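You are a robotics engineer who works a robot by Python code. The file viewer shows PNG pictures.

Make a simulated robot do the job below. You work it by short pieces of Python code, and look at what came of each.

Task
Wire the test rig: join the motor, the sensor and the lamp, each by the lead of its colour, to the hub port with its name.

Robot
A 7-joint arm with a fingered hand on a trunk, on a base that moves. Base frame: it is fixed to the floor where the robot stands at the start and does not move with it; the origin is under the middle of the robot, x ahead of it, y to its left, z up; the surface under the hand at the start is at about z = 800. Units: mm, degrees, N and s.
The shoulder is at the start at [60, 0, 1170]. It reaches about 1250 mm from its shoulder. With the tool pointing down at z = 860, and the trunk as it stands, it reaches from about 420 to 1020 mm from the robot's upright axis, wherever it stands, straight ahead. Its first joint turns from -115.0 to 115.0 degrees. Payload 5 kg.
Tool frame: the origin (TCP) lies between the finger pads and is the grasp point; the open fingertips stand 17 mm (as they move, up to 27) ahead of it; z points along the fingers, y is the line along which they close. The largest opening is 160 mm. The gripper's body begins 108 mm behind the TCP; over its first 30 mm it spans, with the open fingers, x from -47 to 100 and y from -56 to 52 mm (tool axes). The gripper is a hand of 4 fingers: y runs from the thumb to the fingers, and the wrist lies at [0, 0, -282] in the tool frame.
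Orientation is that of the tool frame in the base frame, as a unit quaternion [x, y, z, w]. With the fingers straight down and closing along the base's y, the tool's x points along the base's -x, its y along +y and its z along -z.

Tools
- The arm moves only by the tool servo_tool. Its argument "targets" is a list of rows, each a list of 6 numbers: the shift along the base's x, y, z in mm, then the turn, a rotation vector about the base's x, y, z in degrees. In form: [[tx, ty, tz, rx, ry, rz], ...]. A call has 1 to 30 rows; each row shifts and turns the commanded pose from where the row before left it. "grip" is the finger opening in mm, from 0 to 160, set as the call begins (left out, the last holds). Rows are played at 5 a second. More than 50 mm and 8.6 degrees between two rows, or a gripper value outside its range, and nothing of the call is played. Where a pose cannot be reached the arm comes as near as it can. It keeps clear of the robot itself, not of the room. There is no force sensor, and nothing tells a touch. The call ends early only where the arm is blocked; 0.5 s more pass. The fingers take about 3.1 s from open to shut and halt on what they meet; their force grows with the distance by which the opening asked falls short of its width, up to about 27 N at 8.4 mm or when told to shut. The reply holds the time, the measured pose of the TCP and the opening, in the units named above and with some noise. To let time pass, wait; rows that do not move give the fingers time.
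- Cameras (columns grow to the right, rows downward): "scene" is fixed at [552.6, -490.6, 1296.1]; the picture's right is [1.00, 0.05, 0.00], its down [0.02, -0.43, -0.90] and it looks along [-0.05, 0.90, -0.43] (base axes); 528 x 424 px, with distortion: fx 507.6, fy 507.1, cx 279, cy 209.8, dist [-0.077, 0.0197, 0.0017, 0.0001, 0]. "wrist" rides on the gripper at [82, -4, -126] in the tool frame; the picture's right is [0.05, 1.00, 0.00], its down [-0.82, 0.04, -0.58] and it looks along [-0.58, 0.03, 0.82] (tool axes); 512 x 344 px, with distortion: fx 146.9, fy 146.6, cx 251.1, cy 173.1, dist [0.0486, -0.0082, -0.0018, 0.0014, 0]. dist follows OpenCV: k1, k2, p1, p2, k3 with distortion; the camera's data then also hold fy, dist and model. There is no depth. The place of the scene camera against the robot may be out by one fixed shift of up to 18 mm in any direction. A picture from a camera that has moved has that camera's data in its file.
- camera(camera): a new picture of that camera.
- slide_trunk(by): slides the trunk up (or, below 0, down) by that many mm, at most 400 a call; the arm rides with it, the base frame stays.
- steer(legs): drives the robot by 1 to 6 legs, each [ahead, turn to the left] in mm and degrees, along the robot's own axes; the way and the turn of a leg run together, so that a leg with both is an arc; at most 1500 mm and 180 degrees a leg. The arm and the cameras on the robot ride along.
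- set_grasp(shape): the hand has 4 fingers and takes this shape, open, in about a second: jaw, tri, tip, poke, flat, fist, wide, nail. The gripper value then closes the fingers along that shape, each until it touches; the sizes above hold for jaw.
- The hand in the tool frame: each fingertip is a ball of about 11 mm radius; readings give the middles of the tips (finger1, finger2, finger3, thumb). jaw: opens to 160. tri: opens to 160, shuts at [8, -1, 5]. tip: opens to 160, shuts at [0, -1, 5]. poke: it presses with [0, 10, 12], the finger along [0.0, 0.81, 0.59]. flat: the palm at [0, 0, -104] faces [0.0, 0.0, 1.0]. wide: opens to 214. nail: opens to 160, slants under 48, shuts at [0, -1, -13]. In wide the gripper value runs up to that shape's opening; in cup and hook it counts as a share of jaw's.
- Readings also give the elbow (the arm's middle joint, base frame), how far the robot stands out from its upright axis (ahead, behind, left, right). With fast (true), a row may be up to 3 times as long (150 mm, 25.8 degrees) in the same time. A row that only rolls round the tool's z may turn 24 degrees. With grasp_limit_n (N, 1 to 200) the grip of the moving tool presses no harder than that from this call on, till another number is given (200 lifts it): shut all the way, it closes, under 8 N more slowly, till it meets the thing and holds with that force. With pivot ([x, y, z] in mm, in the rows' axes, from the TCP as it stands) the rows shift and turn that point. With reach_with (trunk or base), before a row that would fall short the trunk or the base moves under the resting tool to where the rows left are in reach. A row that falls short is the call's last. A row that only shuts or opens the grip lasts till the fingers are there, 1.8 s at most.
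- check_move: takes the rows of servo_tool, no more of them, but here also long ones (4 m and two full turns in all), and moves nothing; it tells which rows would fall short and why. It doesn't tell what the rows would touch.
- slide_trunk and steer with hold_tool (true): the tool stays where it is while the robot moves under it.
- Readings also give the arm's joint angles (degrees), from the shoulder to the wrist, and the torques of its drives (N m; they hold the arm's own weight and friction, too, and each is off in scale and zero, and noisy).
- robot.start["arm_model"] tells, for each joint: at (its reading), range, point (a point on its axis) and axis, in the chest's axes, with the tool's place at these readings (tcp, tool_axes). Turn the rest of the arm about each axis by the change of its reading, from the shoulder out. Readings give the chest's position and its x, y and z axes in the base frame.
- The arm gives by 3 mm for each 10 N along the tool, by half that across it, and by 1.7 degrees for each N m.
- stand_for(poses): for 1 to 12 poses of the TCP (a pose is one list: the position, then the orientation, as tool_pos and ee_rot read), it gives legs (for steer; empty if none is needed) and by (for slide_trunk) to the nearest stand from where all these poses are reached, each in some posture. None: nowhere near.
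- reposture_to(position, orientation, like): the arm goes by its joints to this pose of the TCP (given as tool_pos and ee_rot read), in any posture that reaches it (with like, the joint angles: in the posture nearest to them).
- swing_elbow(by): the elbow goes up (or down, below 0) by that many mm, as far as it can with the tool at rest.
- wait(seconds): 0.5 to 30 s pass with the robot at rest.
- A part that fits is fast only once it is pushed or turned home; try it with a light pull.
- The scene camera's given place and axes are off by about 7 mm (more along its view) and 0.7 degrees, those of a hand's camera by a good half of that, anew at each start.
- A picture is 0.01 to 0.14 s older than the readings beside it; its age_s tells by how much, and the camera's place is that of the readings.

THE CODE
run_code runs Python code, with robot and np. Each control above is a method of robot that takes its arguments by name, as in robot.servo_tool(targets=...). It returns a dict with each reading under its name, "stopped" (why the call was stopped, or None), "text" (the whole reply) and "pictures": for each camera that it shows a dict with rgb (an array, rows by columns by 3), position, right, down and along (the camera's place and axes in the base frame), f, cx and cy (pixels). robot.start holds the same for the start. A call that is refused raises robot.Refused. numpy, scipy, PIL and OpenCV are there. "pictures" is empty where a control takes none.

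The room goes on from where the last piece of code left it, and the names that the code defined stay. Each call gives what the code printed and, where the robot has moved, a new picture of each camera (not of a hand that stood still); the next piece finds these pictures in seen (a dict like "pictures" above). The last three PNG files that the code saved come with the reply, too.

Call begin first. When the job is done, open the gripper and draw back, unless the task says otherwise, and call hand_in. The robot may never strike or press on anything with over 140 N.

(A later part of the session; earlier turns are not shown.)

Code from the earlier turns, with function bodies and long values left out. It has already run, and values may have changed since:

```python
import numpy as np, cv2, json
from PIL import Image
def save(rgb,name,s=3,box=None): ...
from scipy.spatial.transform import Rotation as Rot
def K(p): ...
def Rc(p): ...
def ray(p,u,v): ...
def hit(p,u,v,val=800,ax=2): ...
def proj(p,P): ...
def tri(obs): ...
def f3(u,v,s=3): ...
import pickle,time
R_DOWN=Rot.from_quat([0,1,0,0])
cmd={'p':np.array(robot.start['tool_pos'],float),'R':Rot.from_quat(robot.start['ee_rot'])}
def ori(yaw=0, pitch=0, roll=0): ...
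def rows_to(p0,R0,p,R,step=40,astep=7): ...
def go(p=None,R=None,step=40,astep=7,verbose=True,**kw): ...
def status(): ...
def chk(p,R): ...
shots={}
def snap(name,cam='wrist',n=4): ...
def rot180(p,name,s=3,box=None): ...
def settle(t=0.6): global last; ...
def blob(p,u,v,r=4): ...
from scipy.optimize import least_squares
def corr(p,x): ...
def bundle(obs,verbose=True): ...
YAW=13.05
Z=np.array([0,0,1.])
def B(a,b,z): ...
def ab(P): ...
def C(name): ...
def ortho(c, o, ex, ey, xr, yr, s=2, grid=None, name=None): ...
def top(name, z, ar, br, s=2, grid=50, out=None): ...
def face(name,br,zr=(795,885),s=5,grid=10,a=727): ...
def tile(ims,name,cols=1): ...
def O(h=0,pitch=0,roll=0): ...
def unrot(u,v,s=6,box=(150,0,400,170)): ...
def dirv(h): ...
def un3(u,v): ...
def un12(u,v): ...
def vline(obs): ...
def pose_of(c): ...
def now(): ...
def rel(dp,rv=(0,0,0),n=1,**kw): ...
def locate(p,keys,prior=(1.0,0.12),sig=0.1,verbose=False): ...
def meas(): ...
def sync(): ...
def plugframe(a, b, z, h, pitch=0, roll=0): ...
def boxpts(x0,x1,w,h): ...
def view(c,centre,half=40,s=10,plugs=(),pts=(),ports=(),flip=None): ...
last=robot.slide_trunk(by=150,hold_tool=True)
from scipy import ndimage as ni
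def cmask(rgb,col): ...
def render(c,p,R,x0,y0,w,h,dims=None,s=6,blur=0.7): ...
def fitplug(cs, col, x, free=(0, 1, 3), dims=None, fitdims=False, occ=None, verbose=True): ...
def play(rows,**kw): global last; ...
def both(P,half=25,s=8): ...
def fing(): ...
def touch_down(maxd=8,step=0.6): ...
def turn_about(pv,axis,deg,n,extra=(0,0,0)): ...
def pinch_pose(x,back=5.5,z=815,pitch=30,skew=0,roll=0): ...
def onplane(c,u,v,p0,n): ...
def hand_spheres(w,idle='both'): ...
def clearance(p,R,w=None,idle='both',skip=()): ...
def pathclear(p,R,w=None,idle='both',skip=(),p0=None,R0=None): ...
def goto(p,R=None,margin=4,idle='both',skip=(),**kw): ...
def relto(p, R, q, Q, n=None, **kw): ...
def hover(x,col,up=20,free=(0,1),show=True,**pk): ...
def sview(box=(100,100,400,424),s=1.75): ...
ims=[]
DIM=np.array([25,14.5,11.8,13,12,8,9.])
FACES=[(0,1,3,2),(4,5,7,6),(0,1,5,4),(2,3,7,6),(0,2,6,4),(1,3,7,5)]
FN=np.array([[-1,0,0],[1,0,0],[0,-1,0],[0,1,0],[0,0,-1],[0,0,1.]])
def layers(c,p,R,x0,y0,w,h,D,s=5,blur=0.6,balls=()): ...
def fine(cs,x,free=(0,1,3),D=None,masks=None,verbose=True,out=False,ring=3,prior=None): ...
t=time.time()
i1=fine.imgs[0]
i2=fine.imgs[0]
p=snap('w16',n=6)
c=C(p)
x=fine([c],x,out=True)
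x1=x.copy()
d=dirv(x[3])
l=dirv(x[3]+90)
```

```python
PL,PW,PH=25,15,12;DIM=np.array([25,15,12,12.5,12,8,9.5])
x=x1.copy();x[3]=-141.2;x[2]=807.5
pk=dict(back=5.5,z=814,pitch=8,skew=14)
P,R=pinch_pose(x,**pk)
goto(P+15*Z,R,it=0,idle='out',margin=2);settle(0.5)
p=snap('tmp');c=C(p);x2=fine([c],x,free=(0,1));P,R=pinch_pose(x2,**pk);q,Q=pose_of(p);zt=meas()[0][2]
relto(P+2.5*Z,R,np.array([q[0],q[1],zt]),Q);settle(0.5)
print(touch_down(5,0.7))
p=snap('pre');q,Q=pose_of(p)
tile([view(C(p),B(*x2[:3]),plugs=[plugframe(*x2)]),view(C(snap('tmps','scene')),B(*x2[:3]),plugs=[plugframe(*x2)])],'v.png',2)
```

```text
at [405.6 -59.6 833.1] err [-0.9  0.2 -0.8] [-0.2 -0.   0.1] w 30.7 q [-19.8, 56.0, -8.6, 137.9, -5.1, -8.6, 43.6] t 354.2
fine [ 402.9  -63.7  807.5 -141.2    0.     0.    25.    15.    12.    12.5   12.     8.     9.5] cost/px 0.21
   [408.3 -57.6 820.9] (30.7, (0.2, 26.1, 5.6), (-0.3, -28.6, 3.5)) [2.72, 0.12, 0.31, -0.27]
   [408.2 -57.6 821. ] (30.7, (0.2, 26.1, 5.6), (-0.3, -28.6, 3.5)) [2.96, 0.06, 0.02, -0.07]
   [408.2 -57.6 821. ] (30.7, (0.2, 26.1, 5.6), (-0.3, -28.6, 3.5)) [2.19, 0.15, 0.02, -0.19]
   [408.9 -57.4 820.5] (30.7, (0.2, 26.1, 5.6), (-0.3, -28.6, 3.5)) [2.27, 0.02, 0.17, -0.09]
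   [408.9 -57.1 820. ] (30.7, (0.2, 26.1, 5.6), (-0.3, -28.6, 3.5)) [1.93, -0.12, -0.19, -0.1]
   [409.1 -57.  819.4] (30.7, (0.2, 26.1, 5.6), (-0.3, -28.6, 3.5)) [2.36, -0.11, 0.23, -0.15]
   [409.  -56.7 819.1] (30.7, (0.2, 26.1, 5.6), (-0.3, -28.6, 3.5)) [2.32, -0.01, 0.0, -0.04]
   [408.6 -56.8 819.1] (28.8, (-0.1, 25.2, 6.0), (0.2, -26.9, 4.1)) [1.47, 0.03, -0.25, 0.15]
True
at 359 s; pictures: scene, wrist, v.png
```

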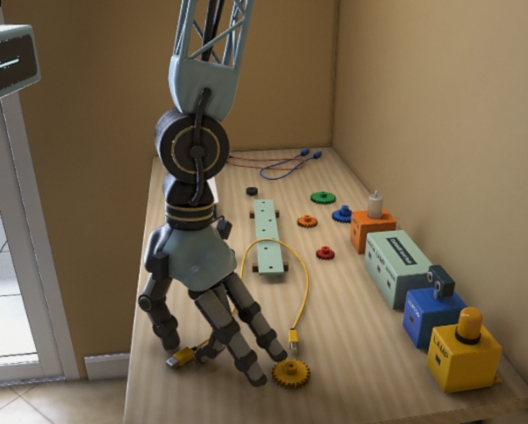

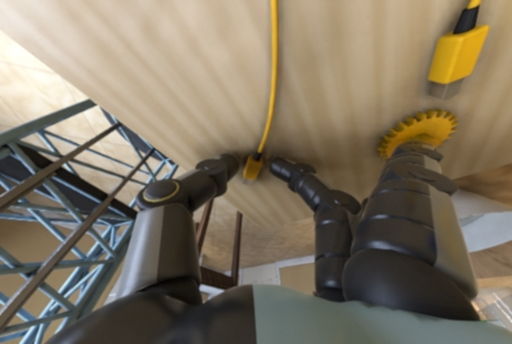

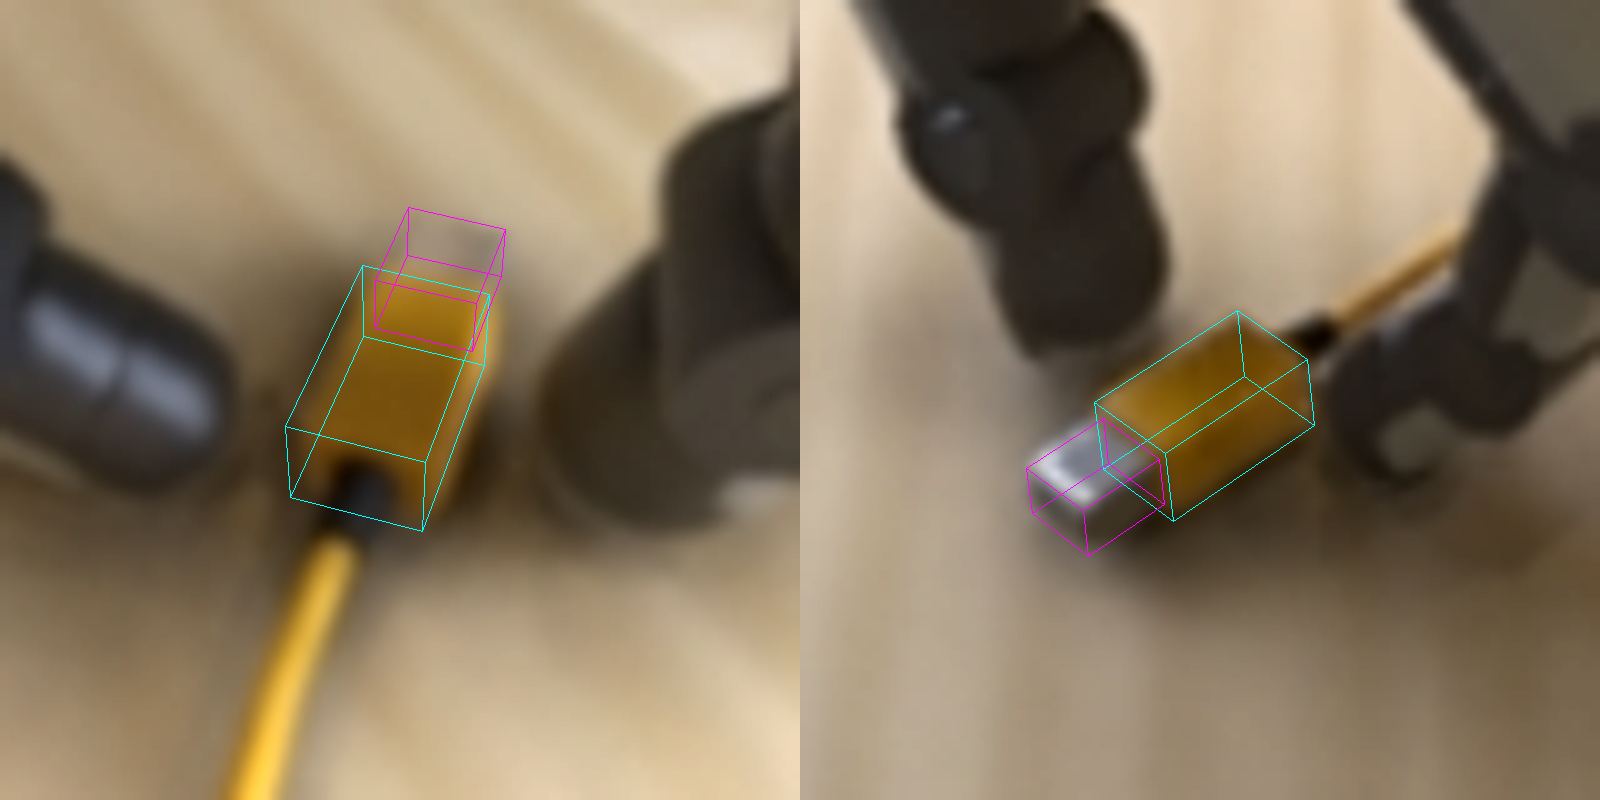

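```python
def handview(p,half=30,s=10):
    c=C(p);q,Q=pose_of(p);return view(c,q+Q.apply([-8,0,8]),half=half,s=s)
ims=[handview(shots['pre'],s=8)]
play([[0]*6],grip=4);print(last['fingertips'],last['width']);ims.append(handview(snap('tmp'),s=8))
rel([0,0,15],n=3);settle(0.5);print(last['fingertips'],last['width']);ims.append(handview(snap('tmp'),s=8))
settle(3);print(last['fingertips'],last['width']);ims.append(handview(snap('held'),s=8))
ims.append(view(C(snap('helds','scene')),cmd['p'],half=30,s=8))
tile(ims,'v.png',3)
```

```text
[[30.8, 122.6, -12.7], [0.0, 18.3, 6.0], [-29.7, 124.2, -14.5], [0.4, -22.9, 5.3]] 16.2
[[29.7, 103.0, 0.9], [-0.4, 13.0, 4.5], [-30.2, 99.1, 3.2], [-0.1, -18.7, 4.4]] 10.8
[[29.6, 98.3, 4.3], [-0.4, 13.0, 4.5], [-29.4, 95.5, 4.8], [-0.1, -18.7, 4.4]] 10.8
at 365 s; pictures: scene, wrist, v.png
```

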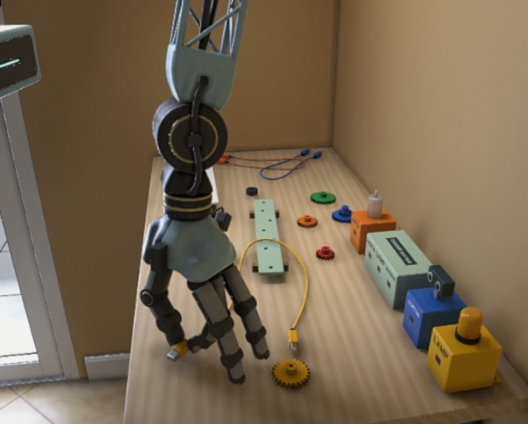

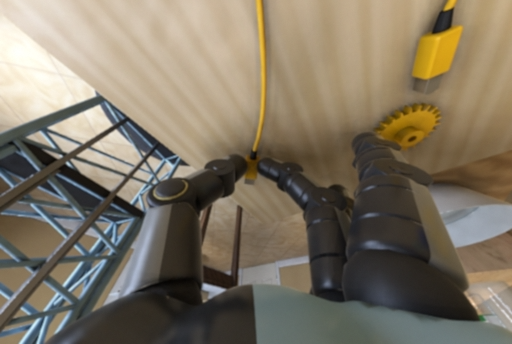

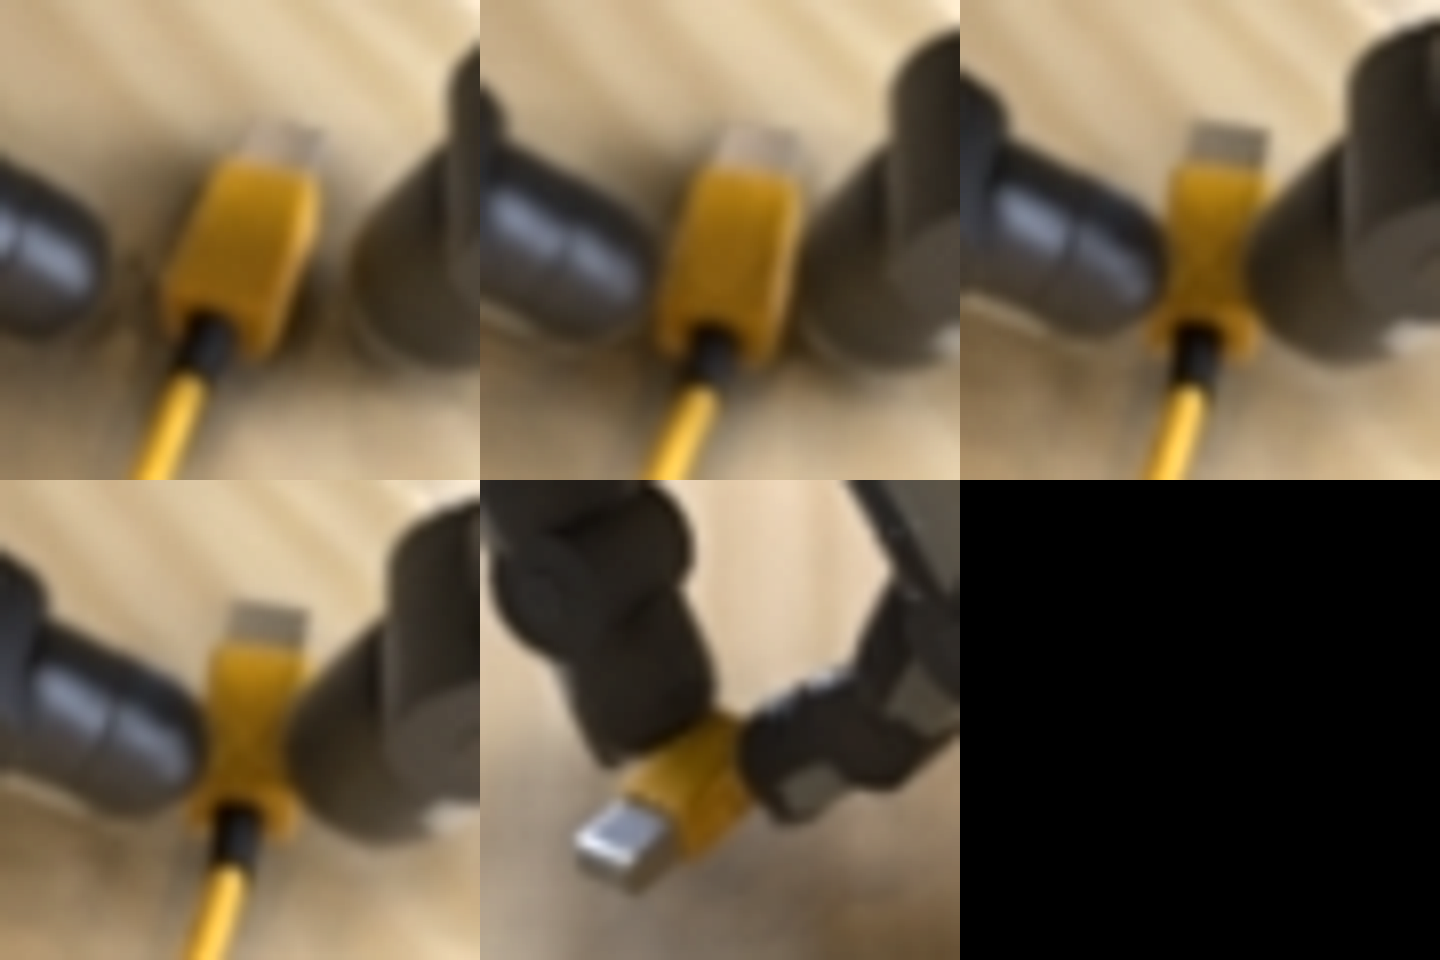

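```python
def fingermask(c,q,Q,ft,grow=2.0):
    M=np.zeros(c['rgb'].shape[:2],np.uint8);f=np.array(ft[1]);t=np.array(ft[3])
    sp=[(f+(np.array([0,17,-20])*s),11+s) for s in np.linspace(0,2,9)]+[(t+(np.array([0,-14,-19])*s),13+s) for s in np.linspace(0,2,9)]
    U=np.array([[np.cos(a)*np.cos(b),np.sin(a)*np.cos(b),np.sin(b)] for a in np.arange(0,6.28,.4) for b in np.arange(-1.4,1.5,.35)])
    for ce,r in sp:
        cv2.fillConvexPoly(M,cv2.convexHull(np.round(proj(c,q+Q.apply(ce)+U*(r+grow-1))).astype(np.int32)),1)
    return M>0
def inhand(x,q,Q):
    p,R=plugframe(*x[:6]);return Q.inv().apply(p-q),Q.inv()*R
def fromhand(ih,q,Q):
    p=q+Q.apply(ih[0]);R=Q*ih[1];e=(Rot.from_euler('z',-YAW,degrees=True)*R).as_euler('ZYX',degrees=True)
    return np.array([*ab(p),e[0],-e[1],e[2]])
p=shots['held'];q,Q=pose_of(p);c=C(p);sc=C('helds')
xh=x2.copy();xh[2]+=15;xh[3]+=10
mw=fingermask(c,q,Q,last['fingertips']);ms=fingermask(sc,q,Q,last['fingertips'])
xw=fine([c],xh,free=(0,1,3),masks=[mw],out=True);i1=fine.imgs[0]
xs=fine([sc],xh,free=(0,1,2,3,4,5),masks=[ms],out=True);i2=fine.imgs[0]
print(inhand(xw,q,Q)[0],'hand heading',fromhand((np.zeros(3),R_DOWN.inv()),q,Q))
tile([view(c,B(*xw[:3]),half=25,s=14,plugs=[plugframe(*xw)]),view(sc,B(*xw[:3]),half=25,s=14,plugs=[plugframe(*xs)])]+[Image.fromarray(i).resize((i.shape[1]*8,i.shape[0]*8),Image.BICUBIC) for i in (i1,i2)],'v.png',2)
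ims=[]
for P,h in [(B(440,-50,900),-120),(B(490,-30,1000),-105),(B(520,0,1120),-90),(B(540,10,1250),-90)]:
    goto(P,O(h,8),it=0,step=20);settle(0.5);ims.append(sview((100,0,420,424),1.25))
tile(ims,'s.png',4)
```

```text
fine [ 403.   -60.9  822.5 -132.5    0.     0.    25.    15.    12.    12.5   12.     8.     9.5] cost/px 0.37
fine [ 401.2  -56.7  817.5 -134.3  -11.3    5.9   25.    15.    12.    12.5   12.     8.     9.5] cost/px 0.39
[-4.8 -2.5 10.9] hand heading [ 408.7  -57.4  832.7 -127.1    7.9    0.2]
at [440.6 -49.2 900. ] err [ 0.6  0.8 -0. ] [ 0.1 -0.  -0.3] w 10.8 q [-21.4, 46.0, -9.1, 137.9, -7.5, 0.7, 39.7] t 366.3
at [490.1 -30.1 998.5] err [ 0.1 -0.1 -1.5] [0.1 0.2 0. ] w 10.8 q [-22.2, 32.8, -7.3, 135.6, -13.5, 14.8, 31.1] t 368.5
at [ 522.    -1.  1120.7] err [ 2.  -1.   0.7] [-0.  -0.2  0.1] w 10.9 q [-20.8, 19.0, -1.5, 131.9, -14.9, 30.7, 19.3] t 370.9
at [ 539.     9.1 1249.1] err [-1.  -0.9 -0.9] [-0.   0.2  0.5] w 11.0 q [-19.8, 8.7, 0.6, 124.2, -10.6, 48.8, 14.1] t 373.6
at 374 s; pictures: scene, wrist, v.png, s.png
```

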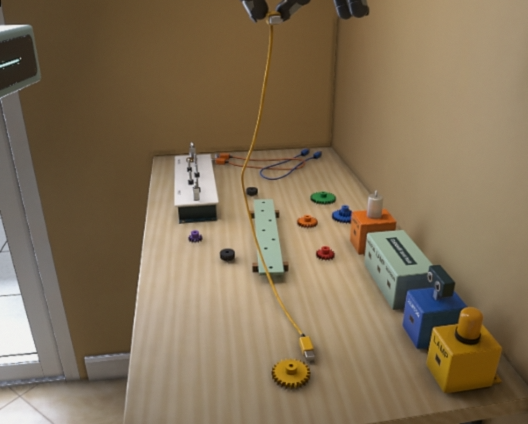

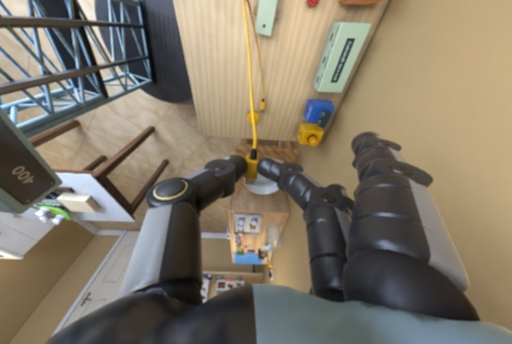

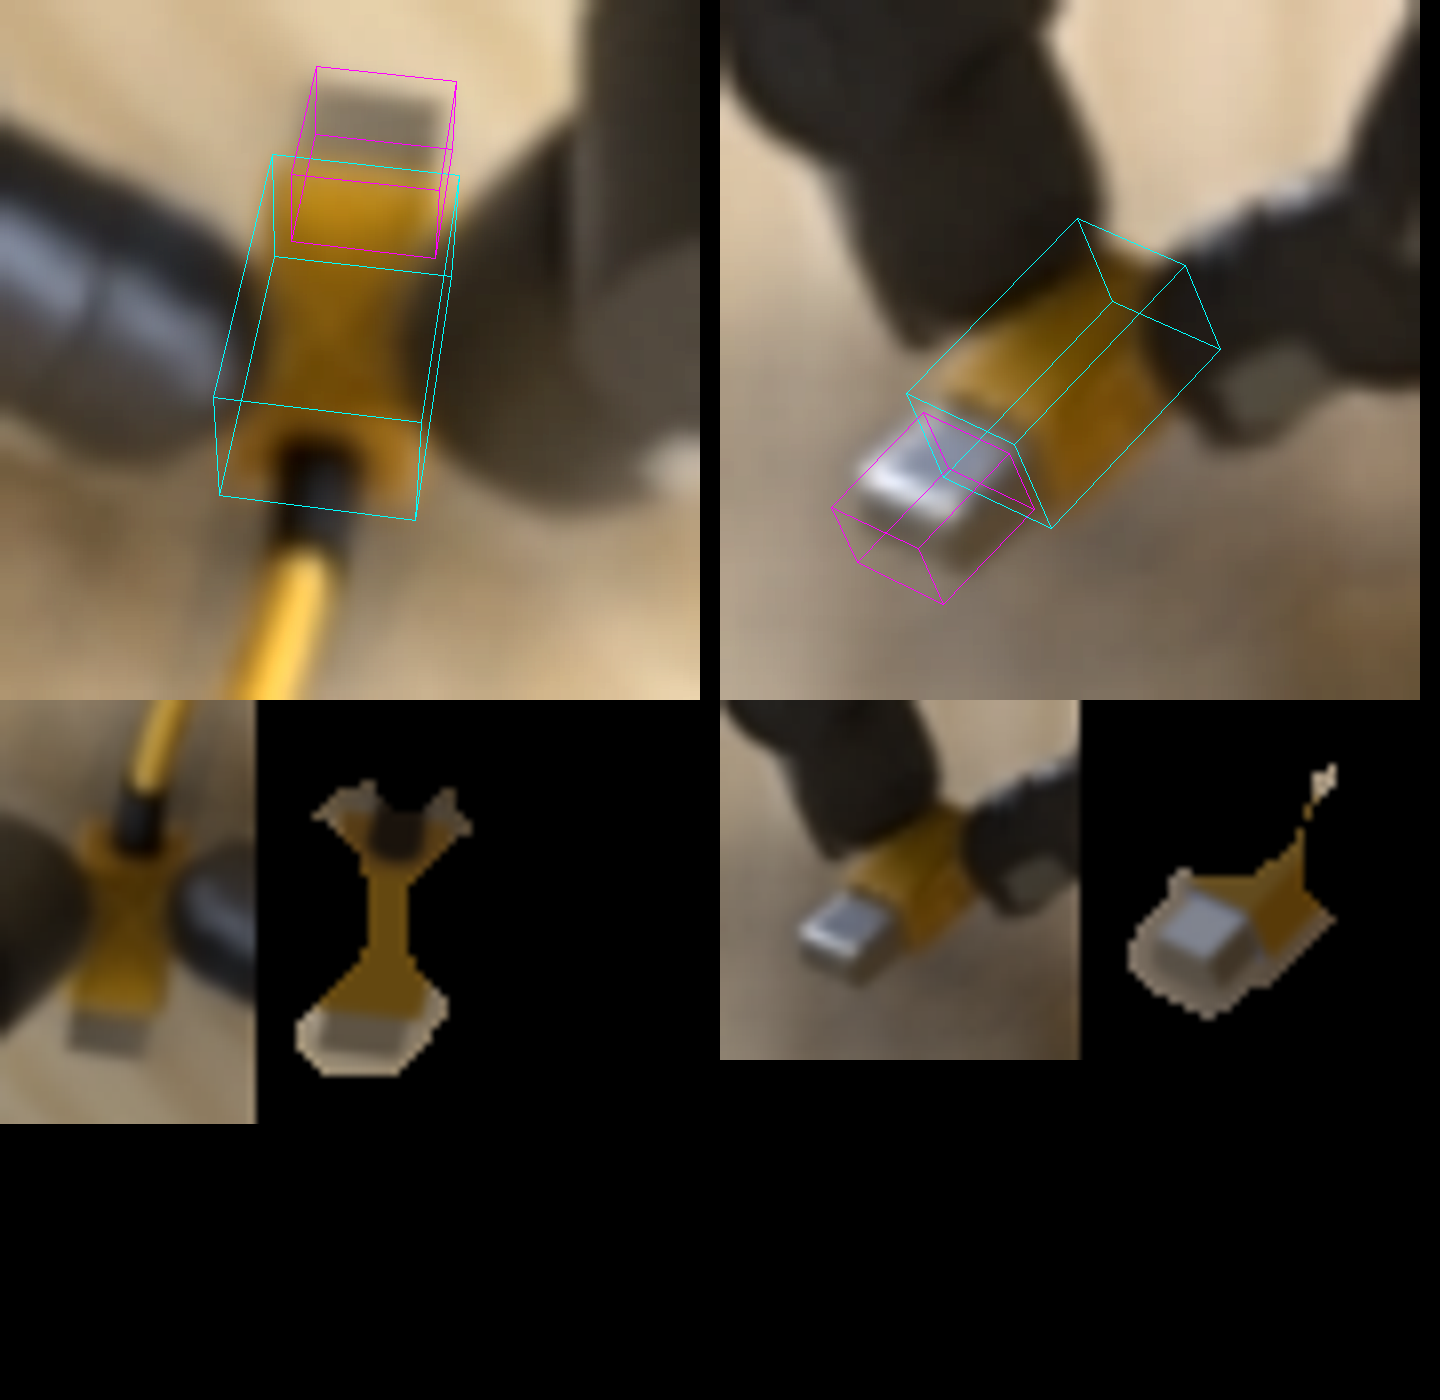

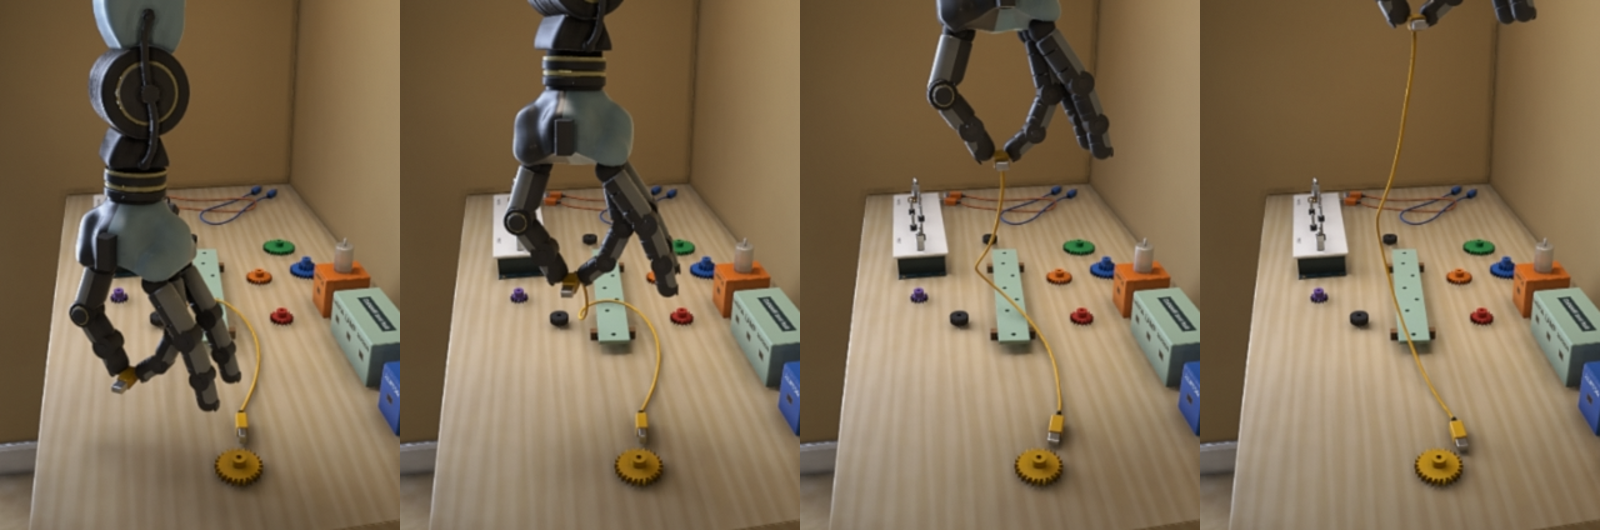

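```python
ims=[]
for P,h in [(B(570,20,1340),-90),(B(580,30,1430),-85),(B(590,20,1450),-45),(B(590,10,1450),0)]:
    goto(P,O(h,8),it=0,step=15,astep=3);settle(1);ims.append(sview((100,0,420,424),1.25))
settle(2);ims.append(sview((100,0,420,424),1.25))
tile(ims,'s.png',3);save(snap('tmp')['rgb'],'w.png',4,(156,0,356,200));print(last['elbow'],last['trunk travel left (down, up)'])
```

```text
at [ 568.4   20.4 1339.9] err [-1.6  0.4 -0.1] [ 0.1  0.1 -0. ] w 11.0 q [-20.0, 6.2, 1.3, 114.3, -9.1, 61.1, 12.9] t 376.5
at [ 581.    27.6 1429.4] err [ 1.  -2.4 -0.6] [-0.2 -0.2 -0.3] w 11.0 q [-20.0, 3.7, 2.2, 105.4, -8.9, 71.6, 7.3] t 379.6
at [ 591.    20.8 1451.9] err [1.  0.8 1.9] [0.  0.1 0.3] w 11.0 q [-17.6, 1.3, 2.5, 105.2, -6.7, 68.7, -36.0] t 383.9
at [ 589.9   10.  1450.3] err [-0.1  0.   0.3] [-0.   0.3 -0.3] w 11.0 q [-15.0, -0.4, 0.7, 107.3, -0.3, 65.3, -87.0] t 388.5
[99.3, 9.5, 1823.5] [-678.0, 312.0]
at 392 s; pictures: scene, wrist, s.png, w.png
```

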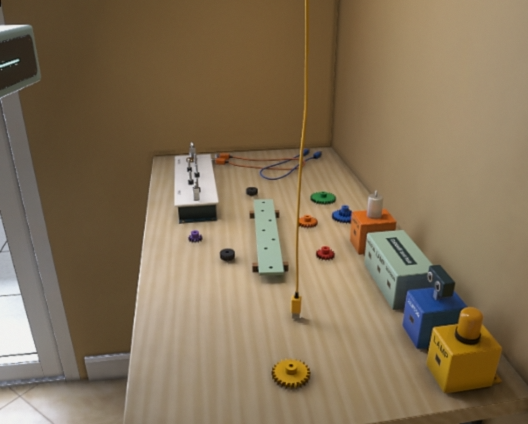

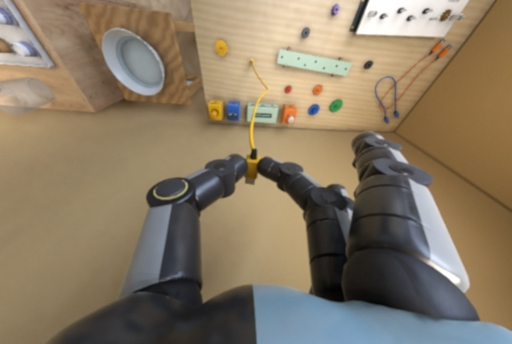

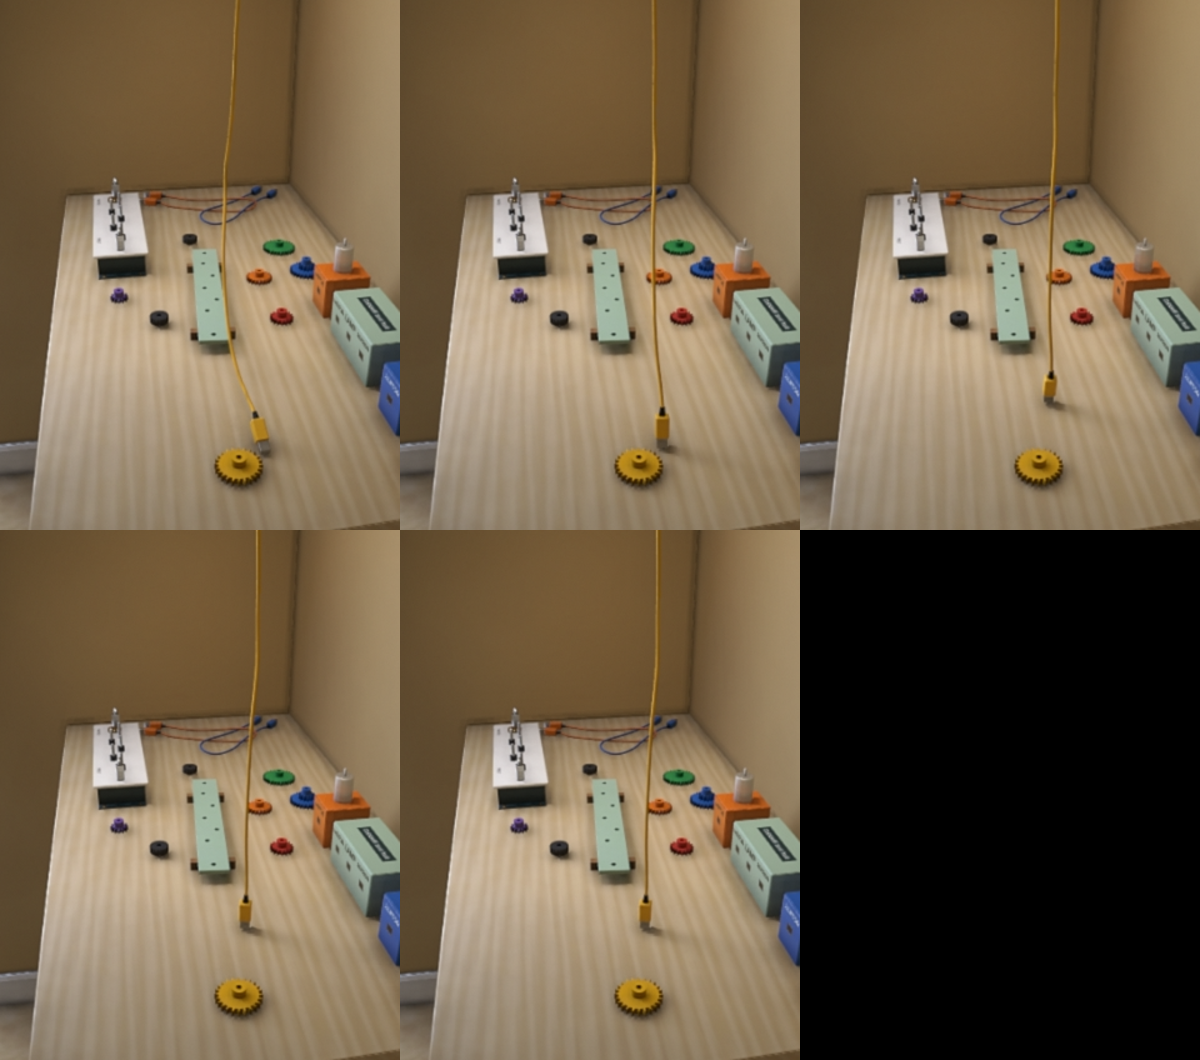

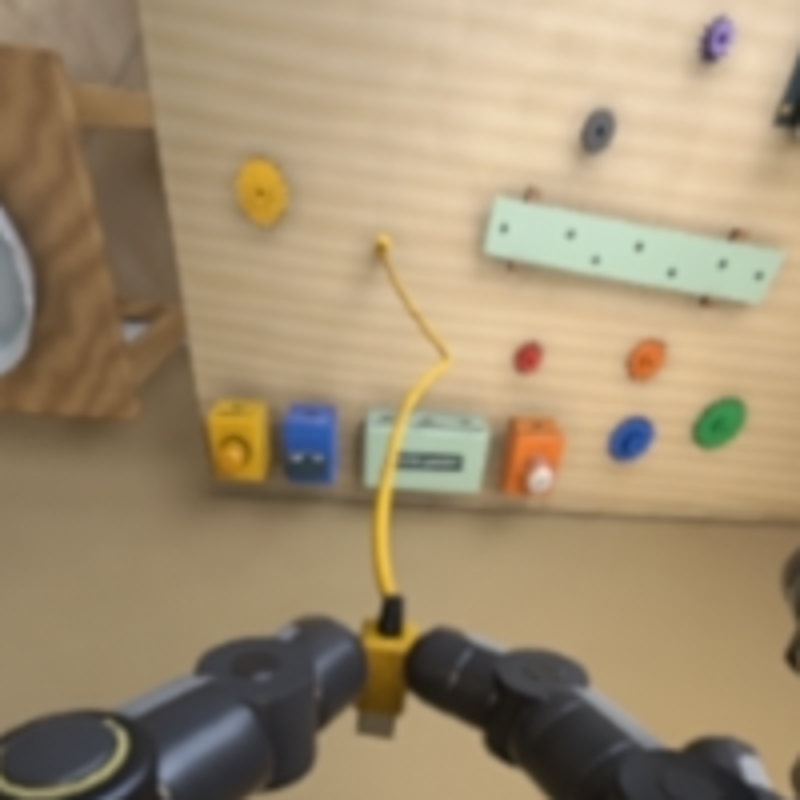

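```python
ims=[];iw=[]
goto(B(620,10,1490),O(0,8),it=0,step=10)
for i in range(4):
    settle(1.5);ims.append(sview((200,0,400,424),2));iw.append(Image.fromarray(snap('tmp')['rgb']).crop((206,20,306,190)).resize((400,680),Image.BICUBIC))
tile(ims,'s.png',4);tile(iw,'w.png',4)
```

```text
at [ 619.1    9.4 1490.7] err [-0.9 -0.6  0.7] [ 0.  -0.3 -0.3] w 11.0 q [-14.8, 2.0, 0.7, 99.7, -0.4, 70.0, -87.0] t 393.1
at 399 s; pictures: scene, wrist, s.png, w.png
```

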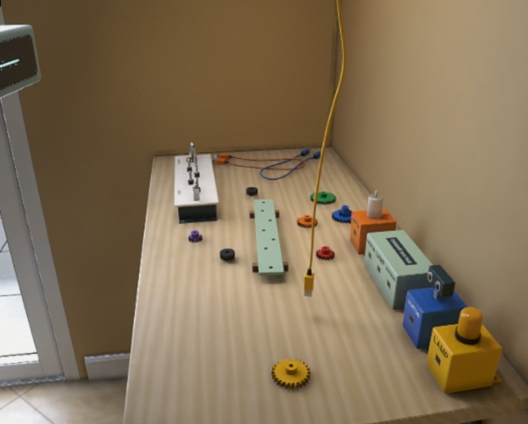

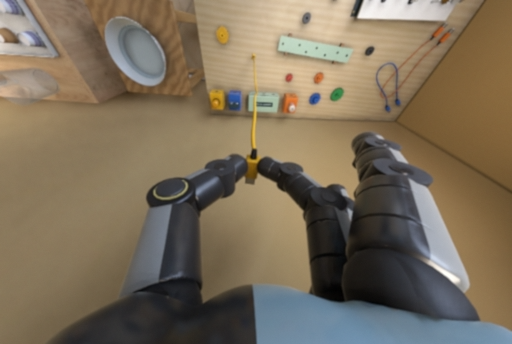

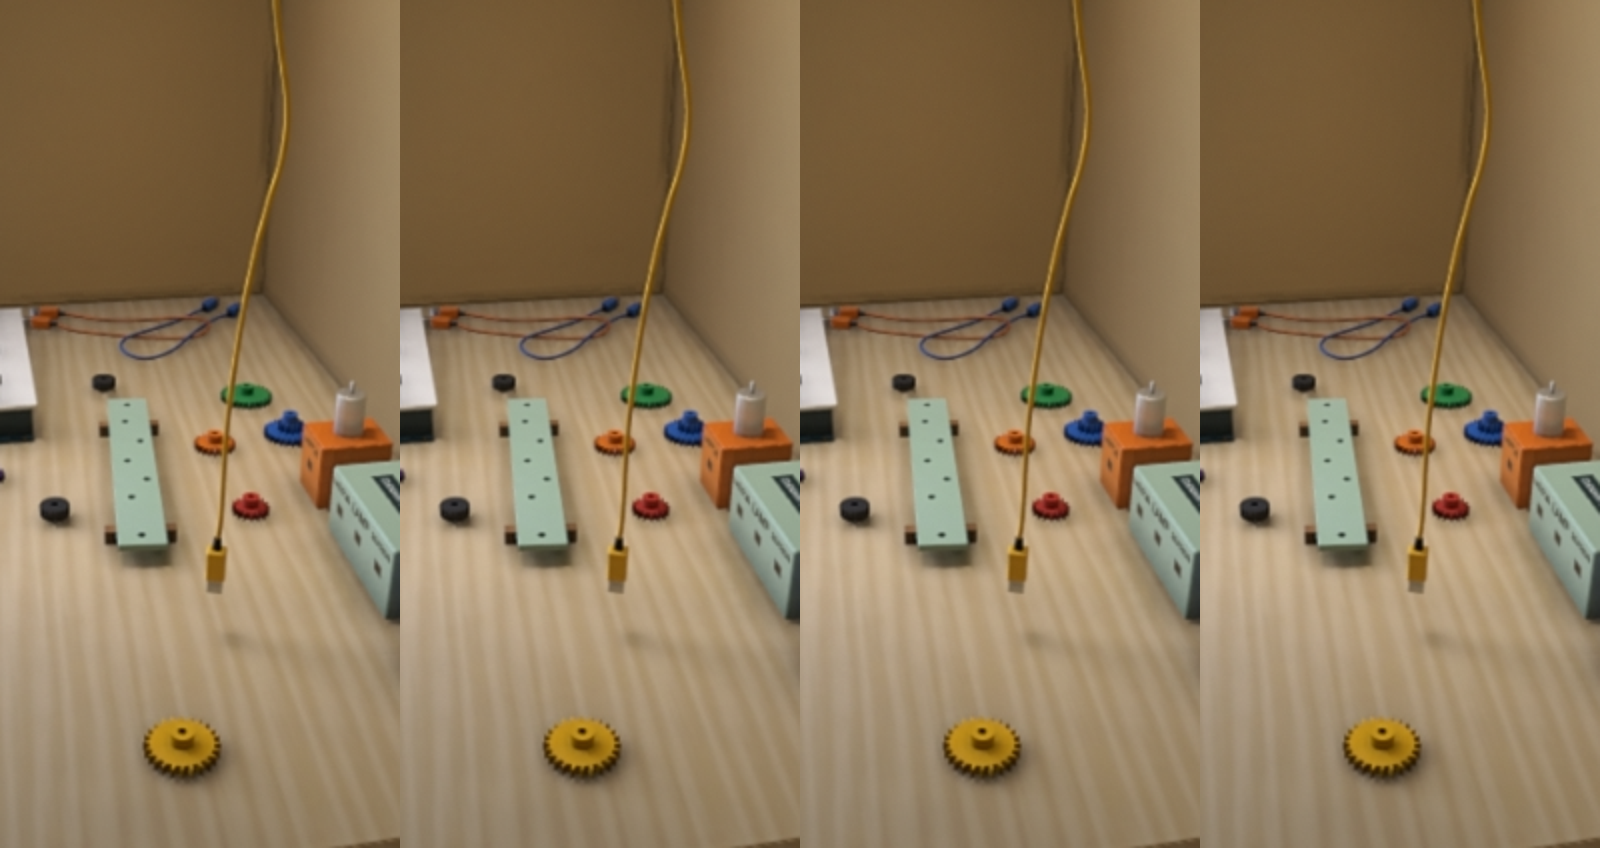

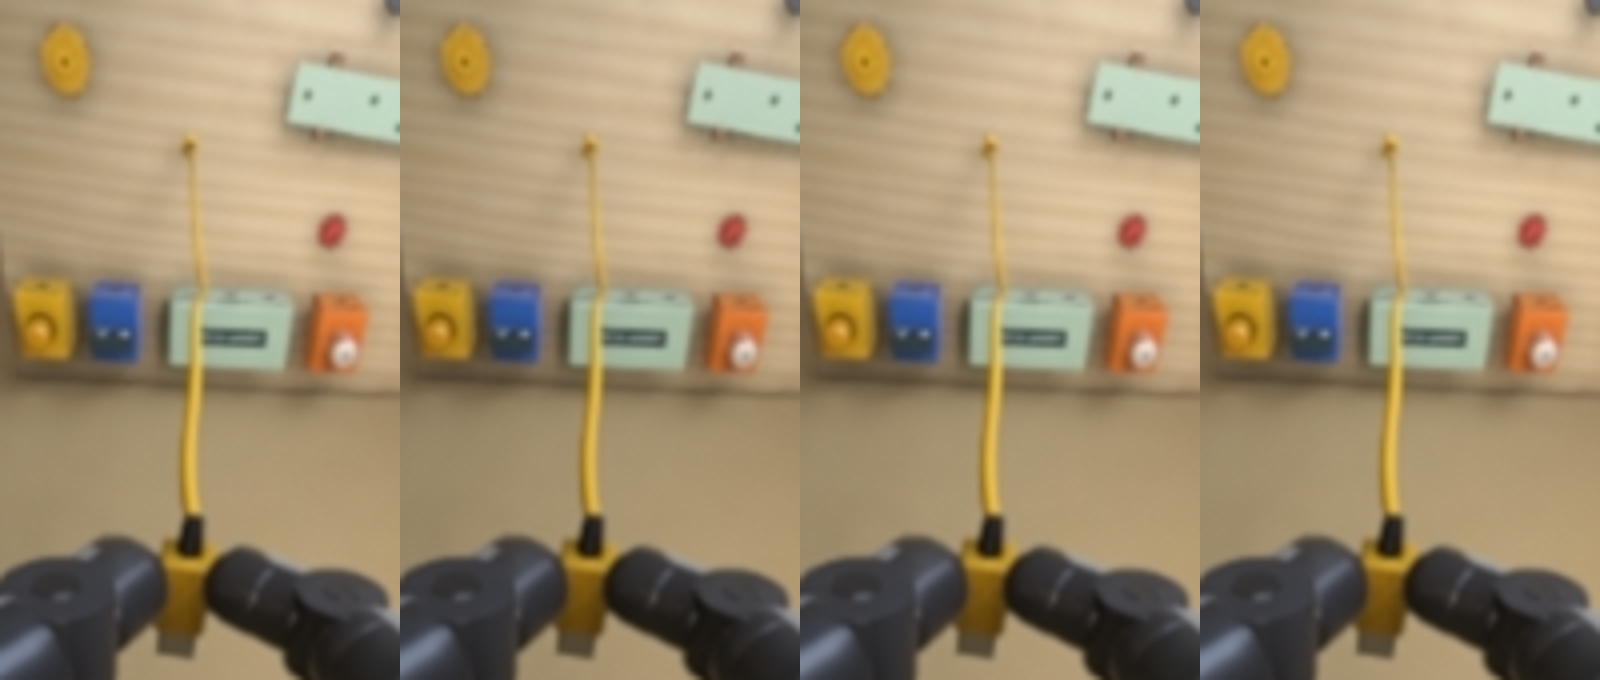

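```python
def crop(p,box=(225,135,281,195),s=10): return Image.fromarray(p['rgb']).crop(box).resize(((box[2]-box[0])*s,(box[3]-box[1])*s),Image.BICUBIC).rotate(180)
tile([crop(shots['held']),crop(shots['tmp'])],'v.png',2)
goto(B(610,-80,1490),O(-90,8),it=0,step=15,astep=4)
goto(B(600,-90,1490),O(-195,8),it=0,step=15,astep=4)
ims=[]
for i in range(2):
    settle(2);ims.append(sview((200,0,400,424),2))
tile(ims,'s.png',2);save(snap('tmp')['rgb'],'w.png',4,(156,0,356,200))
```

```text
at [ 610.7  -81.4 1490.4] err [ 0.7 -1.4  0.4] [ 0.2  0.  -0. ] w 11.3 q [-14.1, 5.6, -4.3, 95.4, -7.6, 78.5, -1.7] t 404.5
at [ 601.1  -89.1 1490.4] err [1.1 0.9 0.4] [ 0.2 -0.1 -0.1] w 3.0 q [-16.1, 9.8, -13.4, 90.6, 3.0, 87.8, 94.4] t 410.5
at 415 s; pictures: scene, wrist, v.png, s.png, w.png
```

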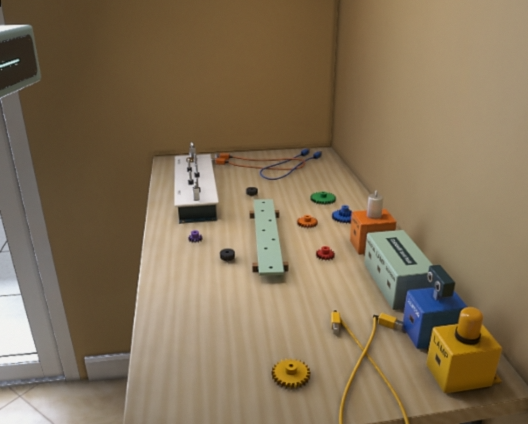

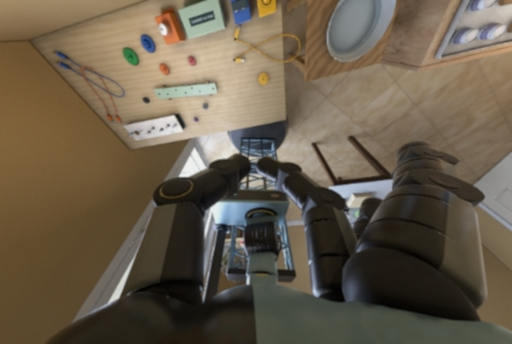

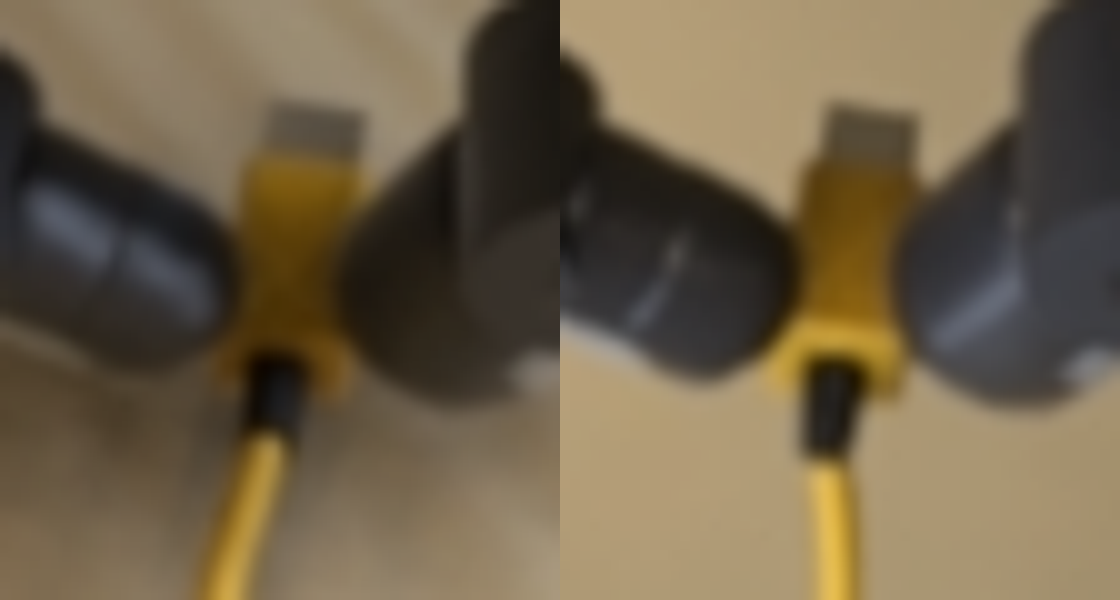

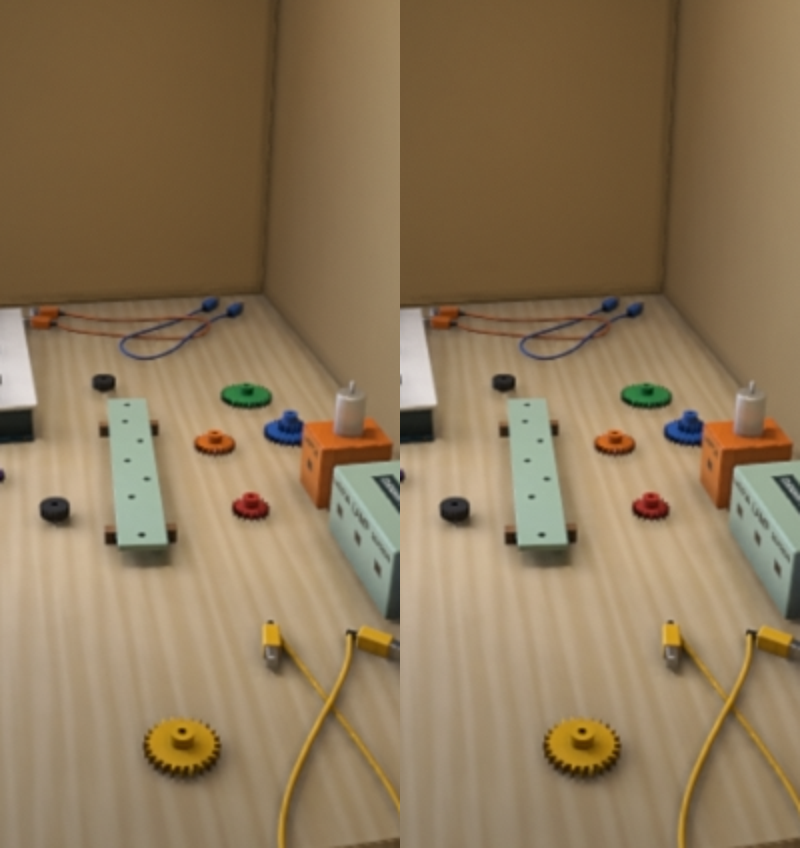

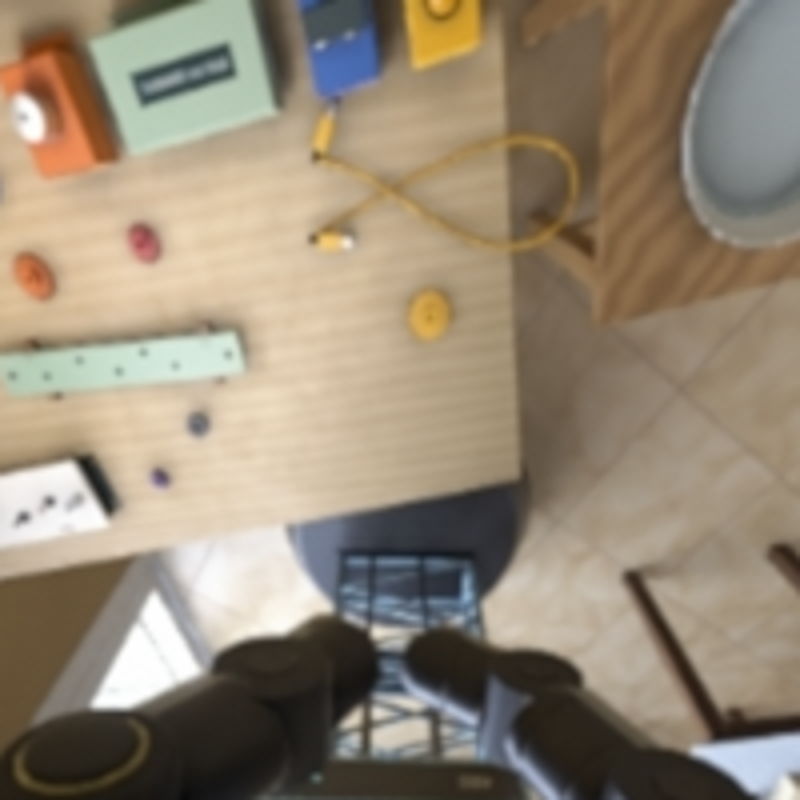

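```python
play([[0]*6],grip=30)
goto(B(600,-60,1200),O(-90,0),it=0)
goto(B(640,-60,960),O(0,0),it=0);settle(1)
p=snap('w17');sc=snap('s17','scene')
top('w17',806,(540,760),(-300,40),4,25,'t.png')
save(sc['rgb'],'s.png',5,(260,260,500,424))
```

```text
at [ 599.7  -61.9 1198.8] err [-0.3 -1.9 -1.2] [-0.1 -0.1  0.1] w 29.1 q [-7.0, 18.0, 1.3, 118.6, -0.9, 43.4, -4.4] t 419.2
at [638.4 -61.1 961.2] err [-1.6 -1.1  1.2] [-0.3  0.1  0.1] w 29.1 q [3.6, 44.5, 14.8, 115.2, -27.1, 23.8, -70.9] t 422.3
at 423 s; pictures: scene, wrist, t.png, s.png
```

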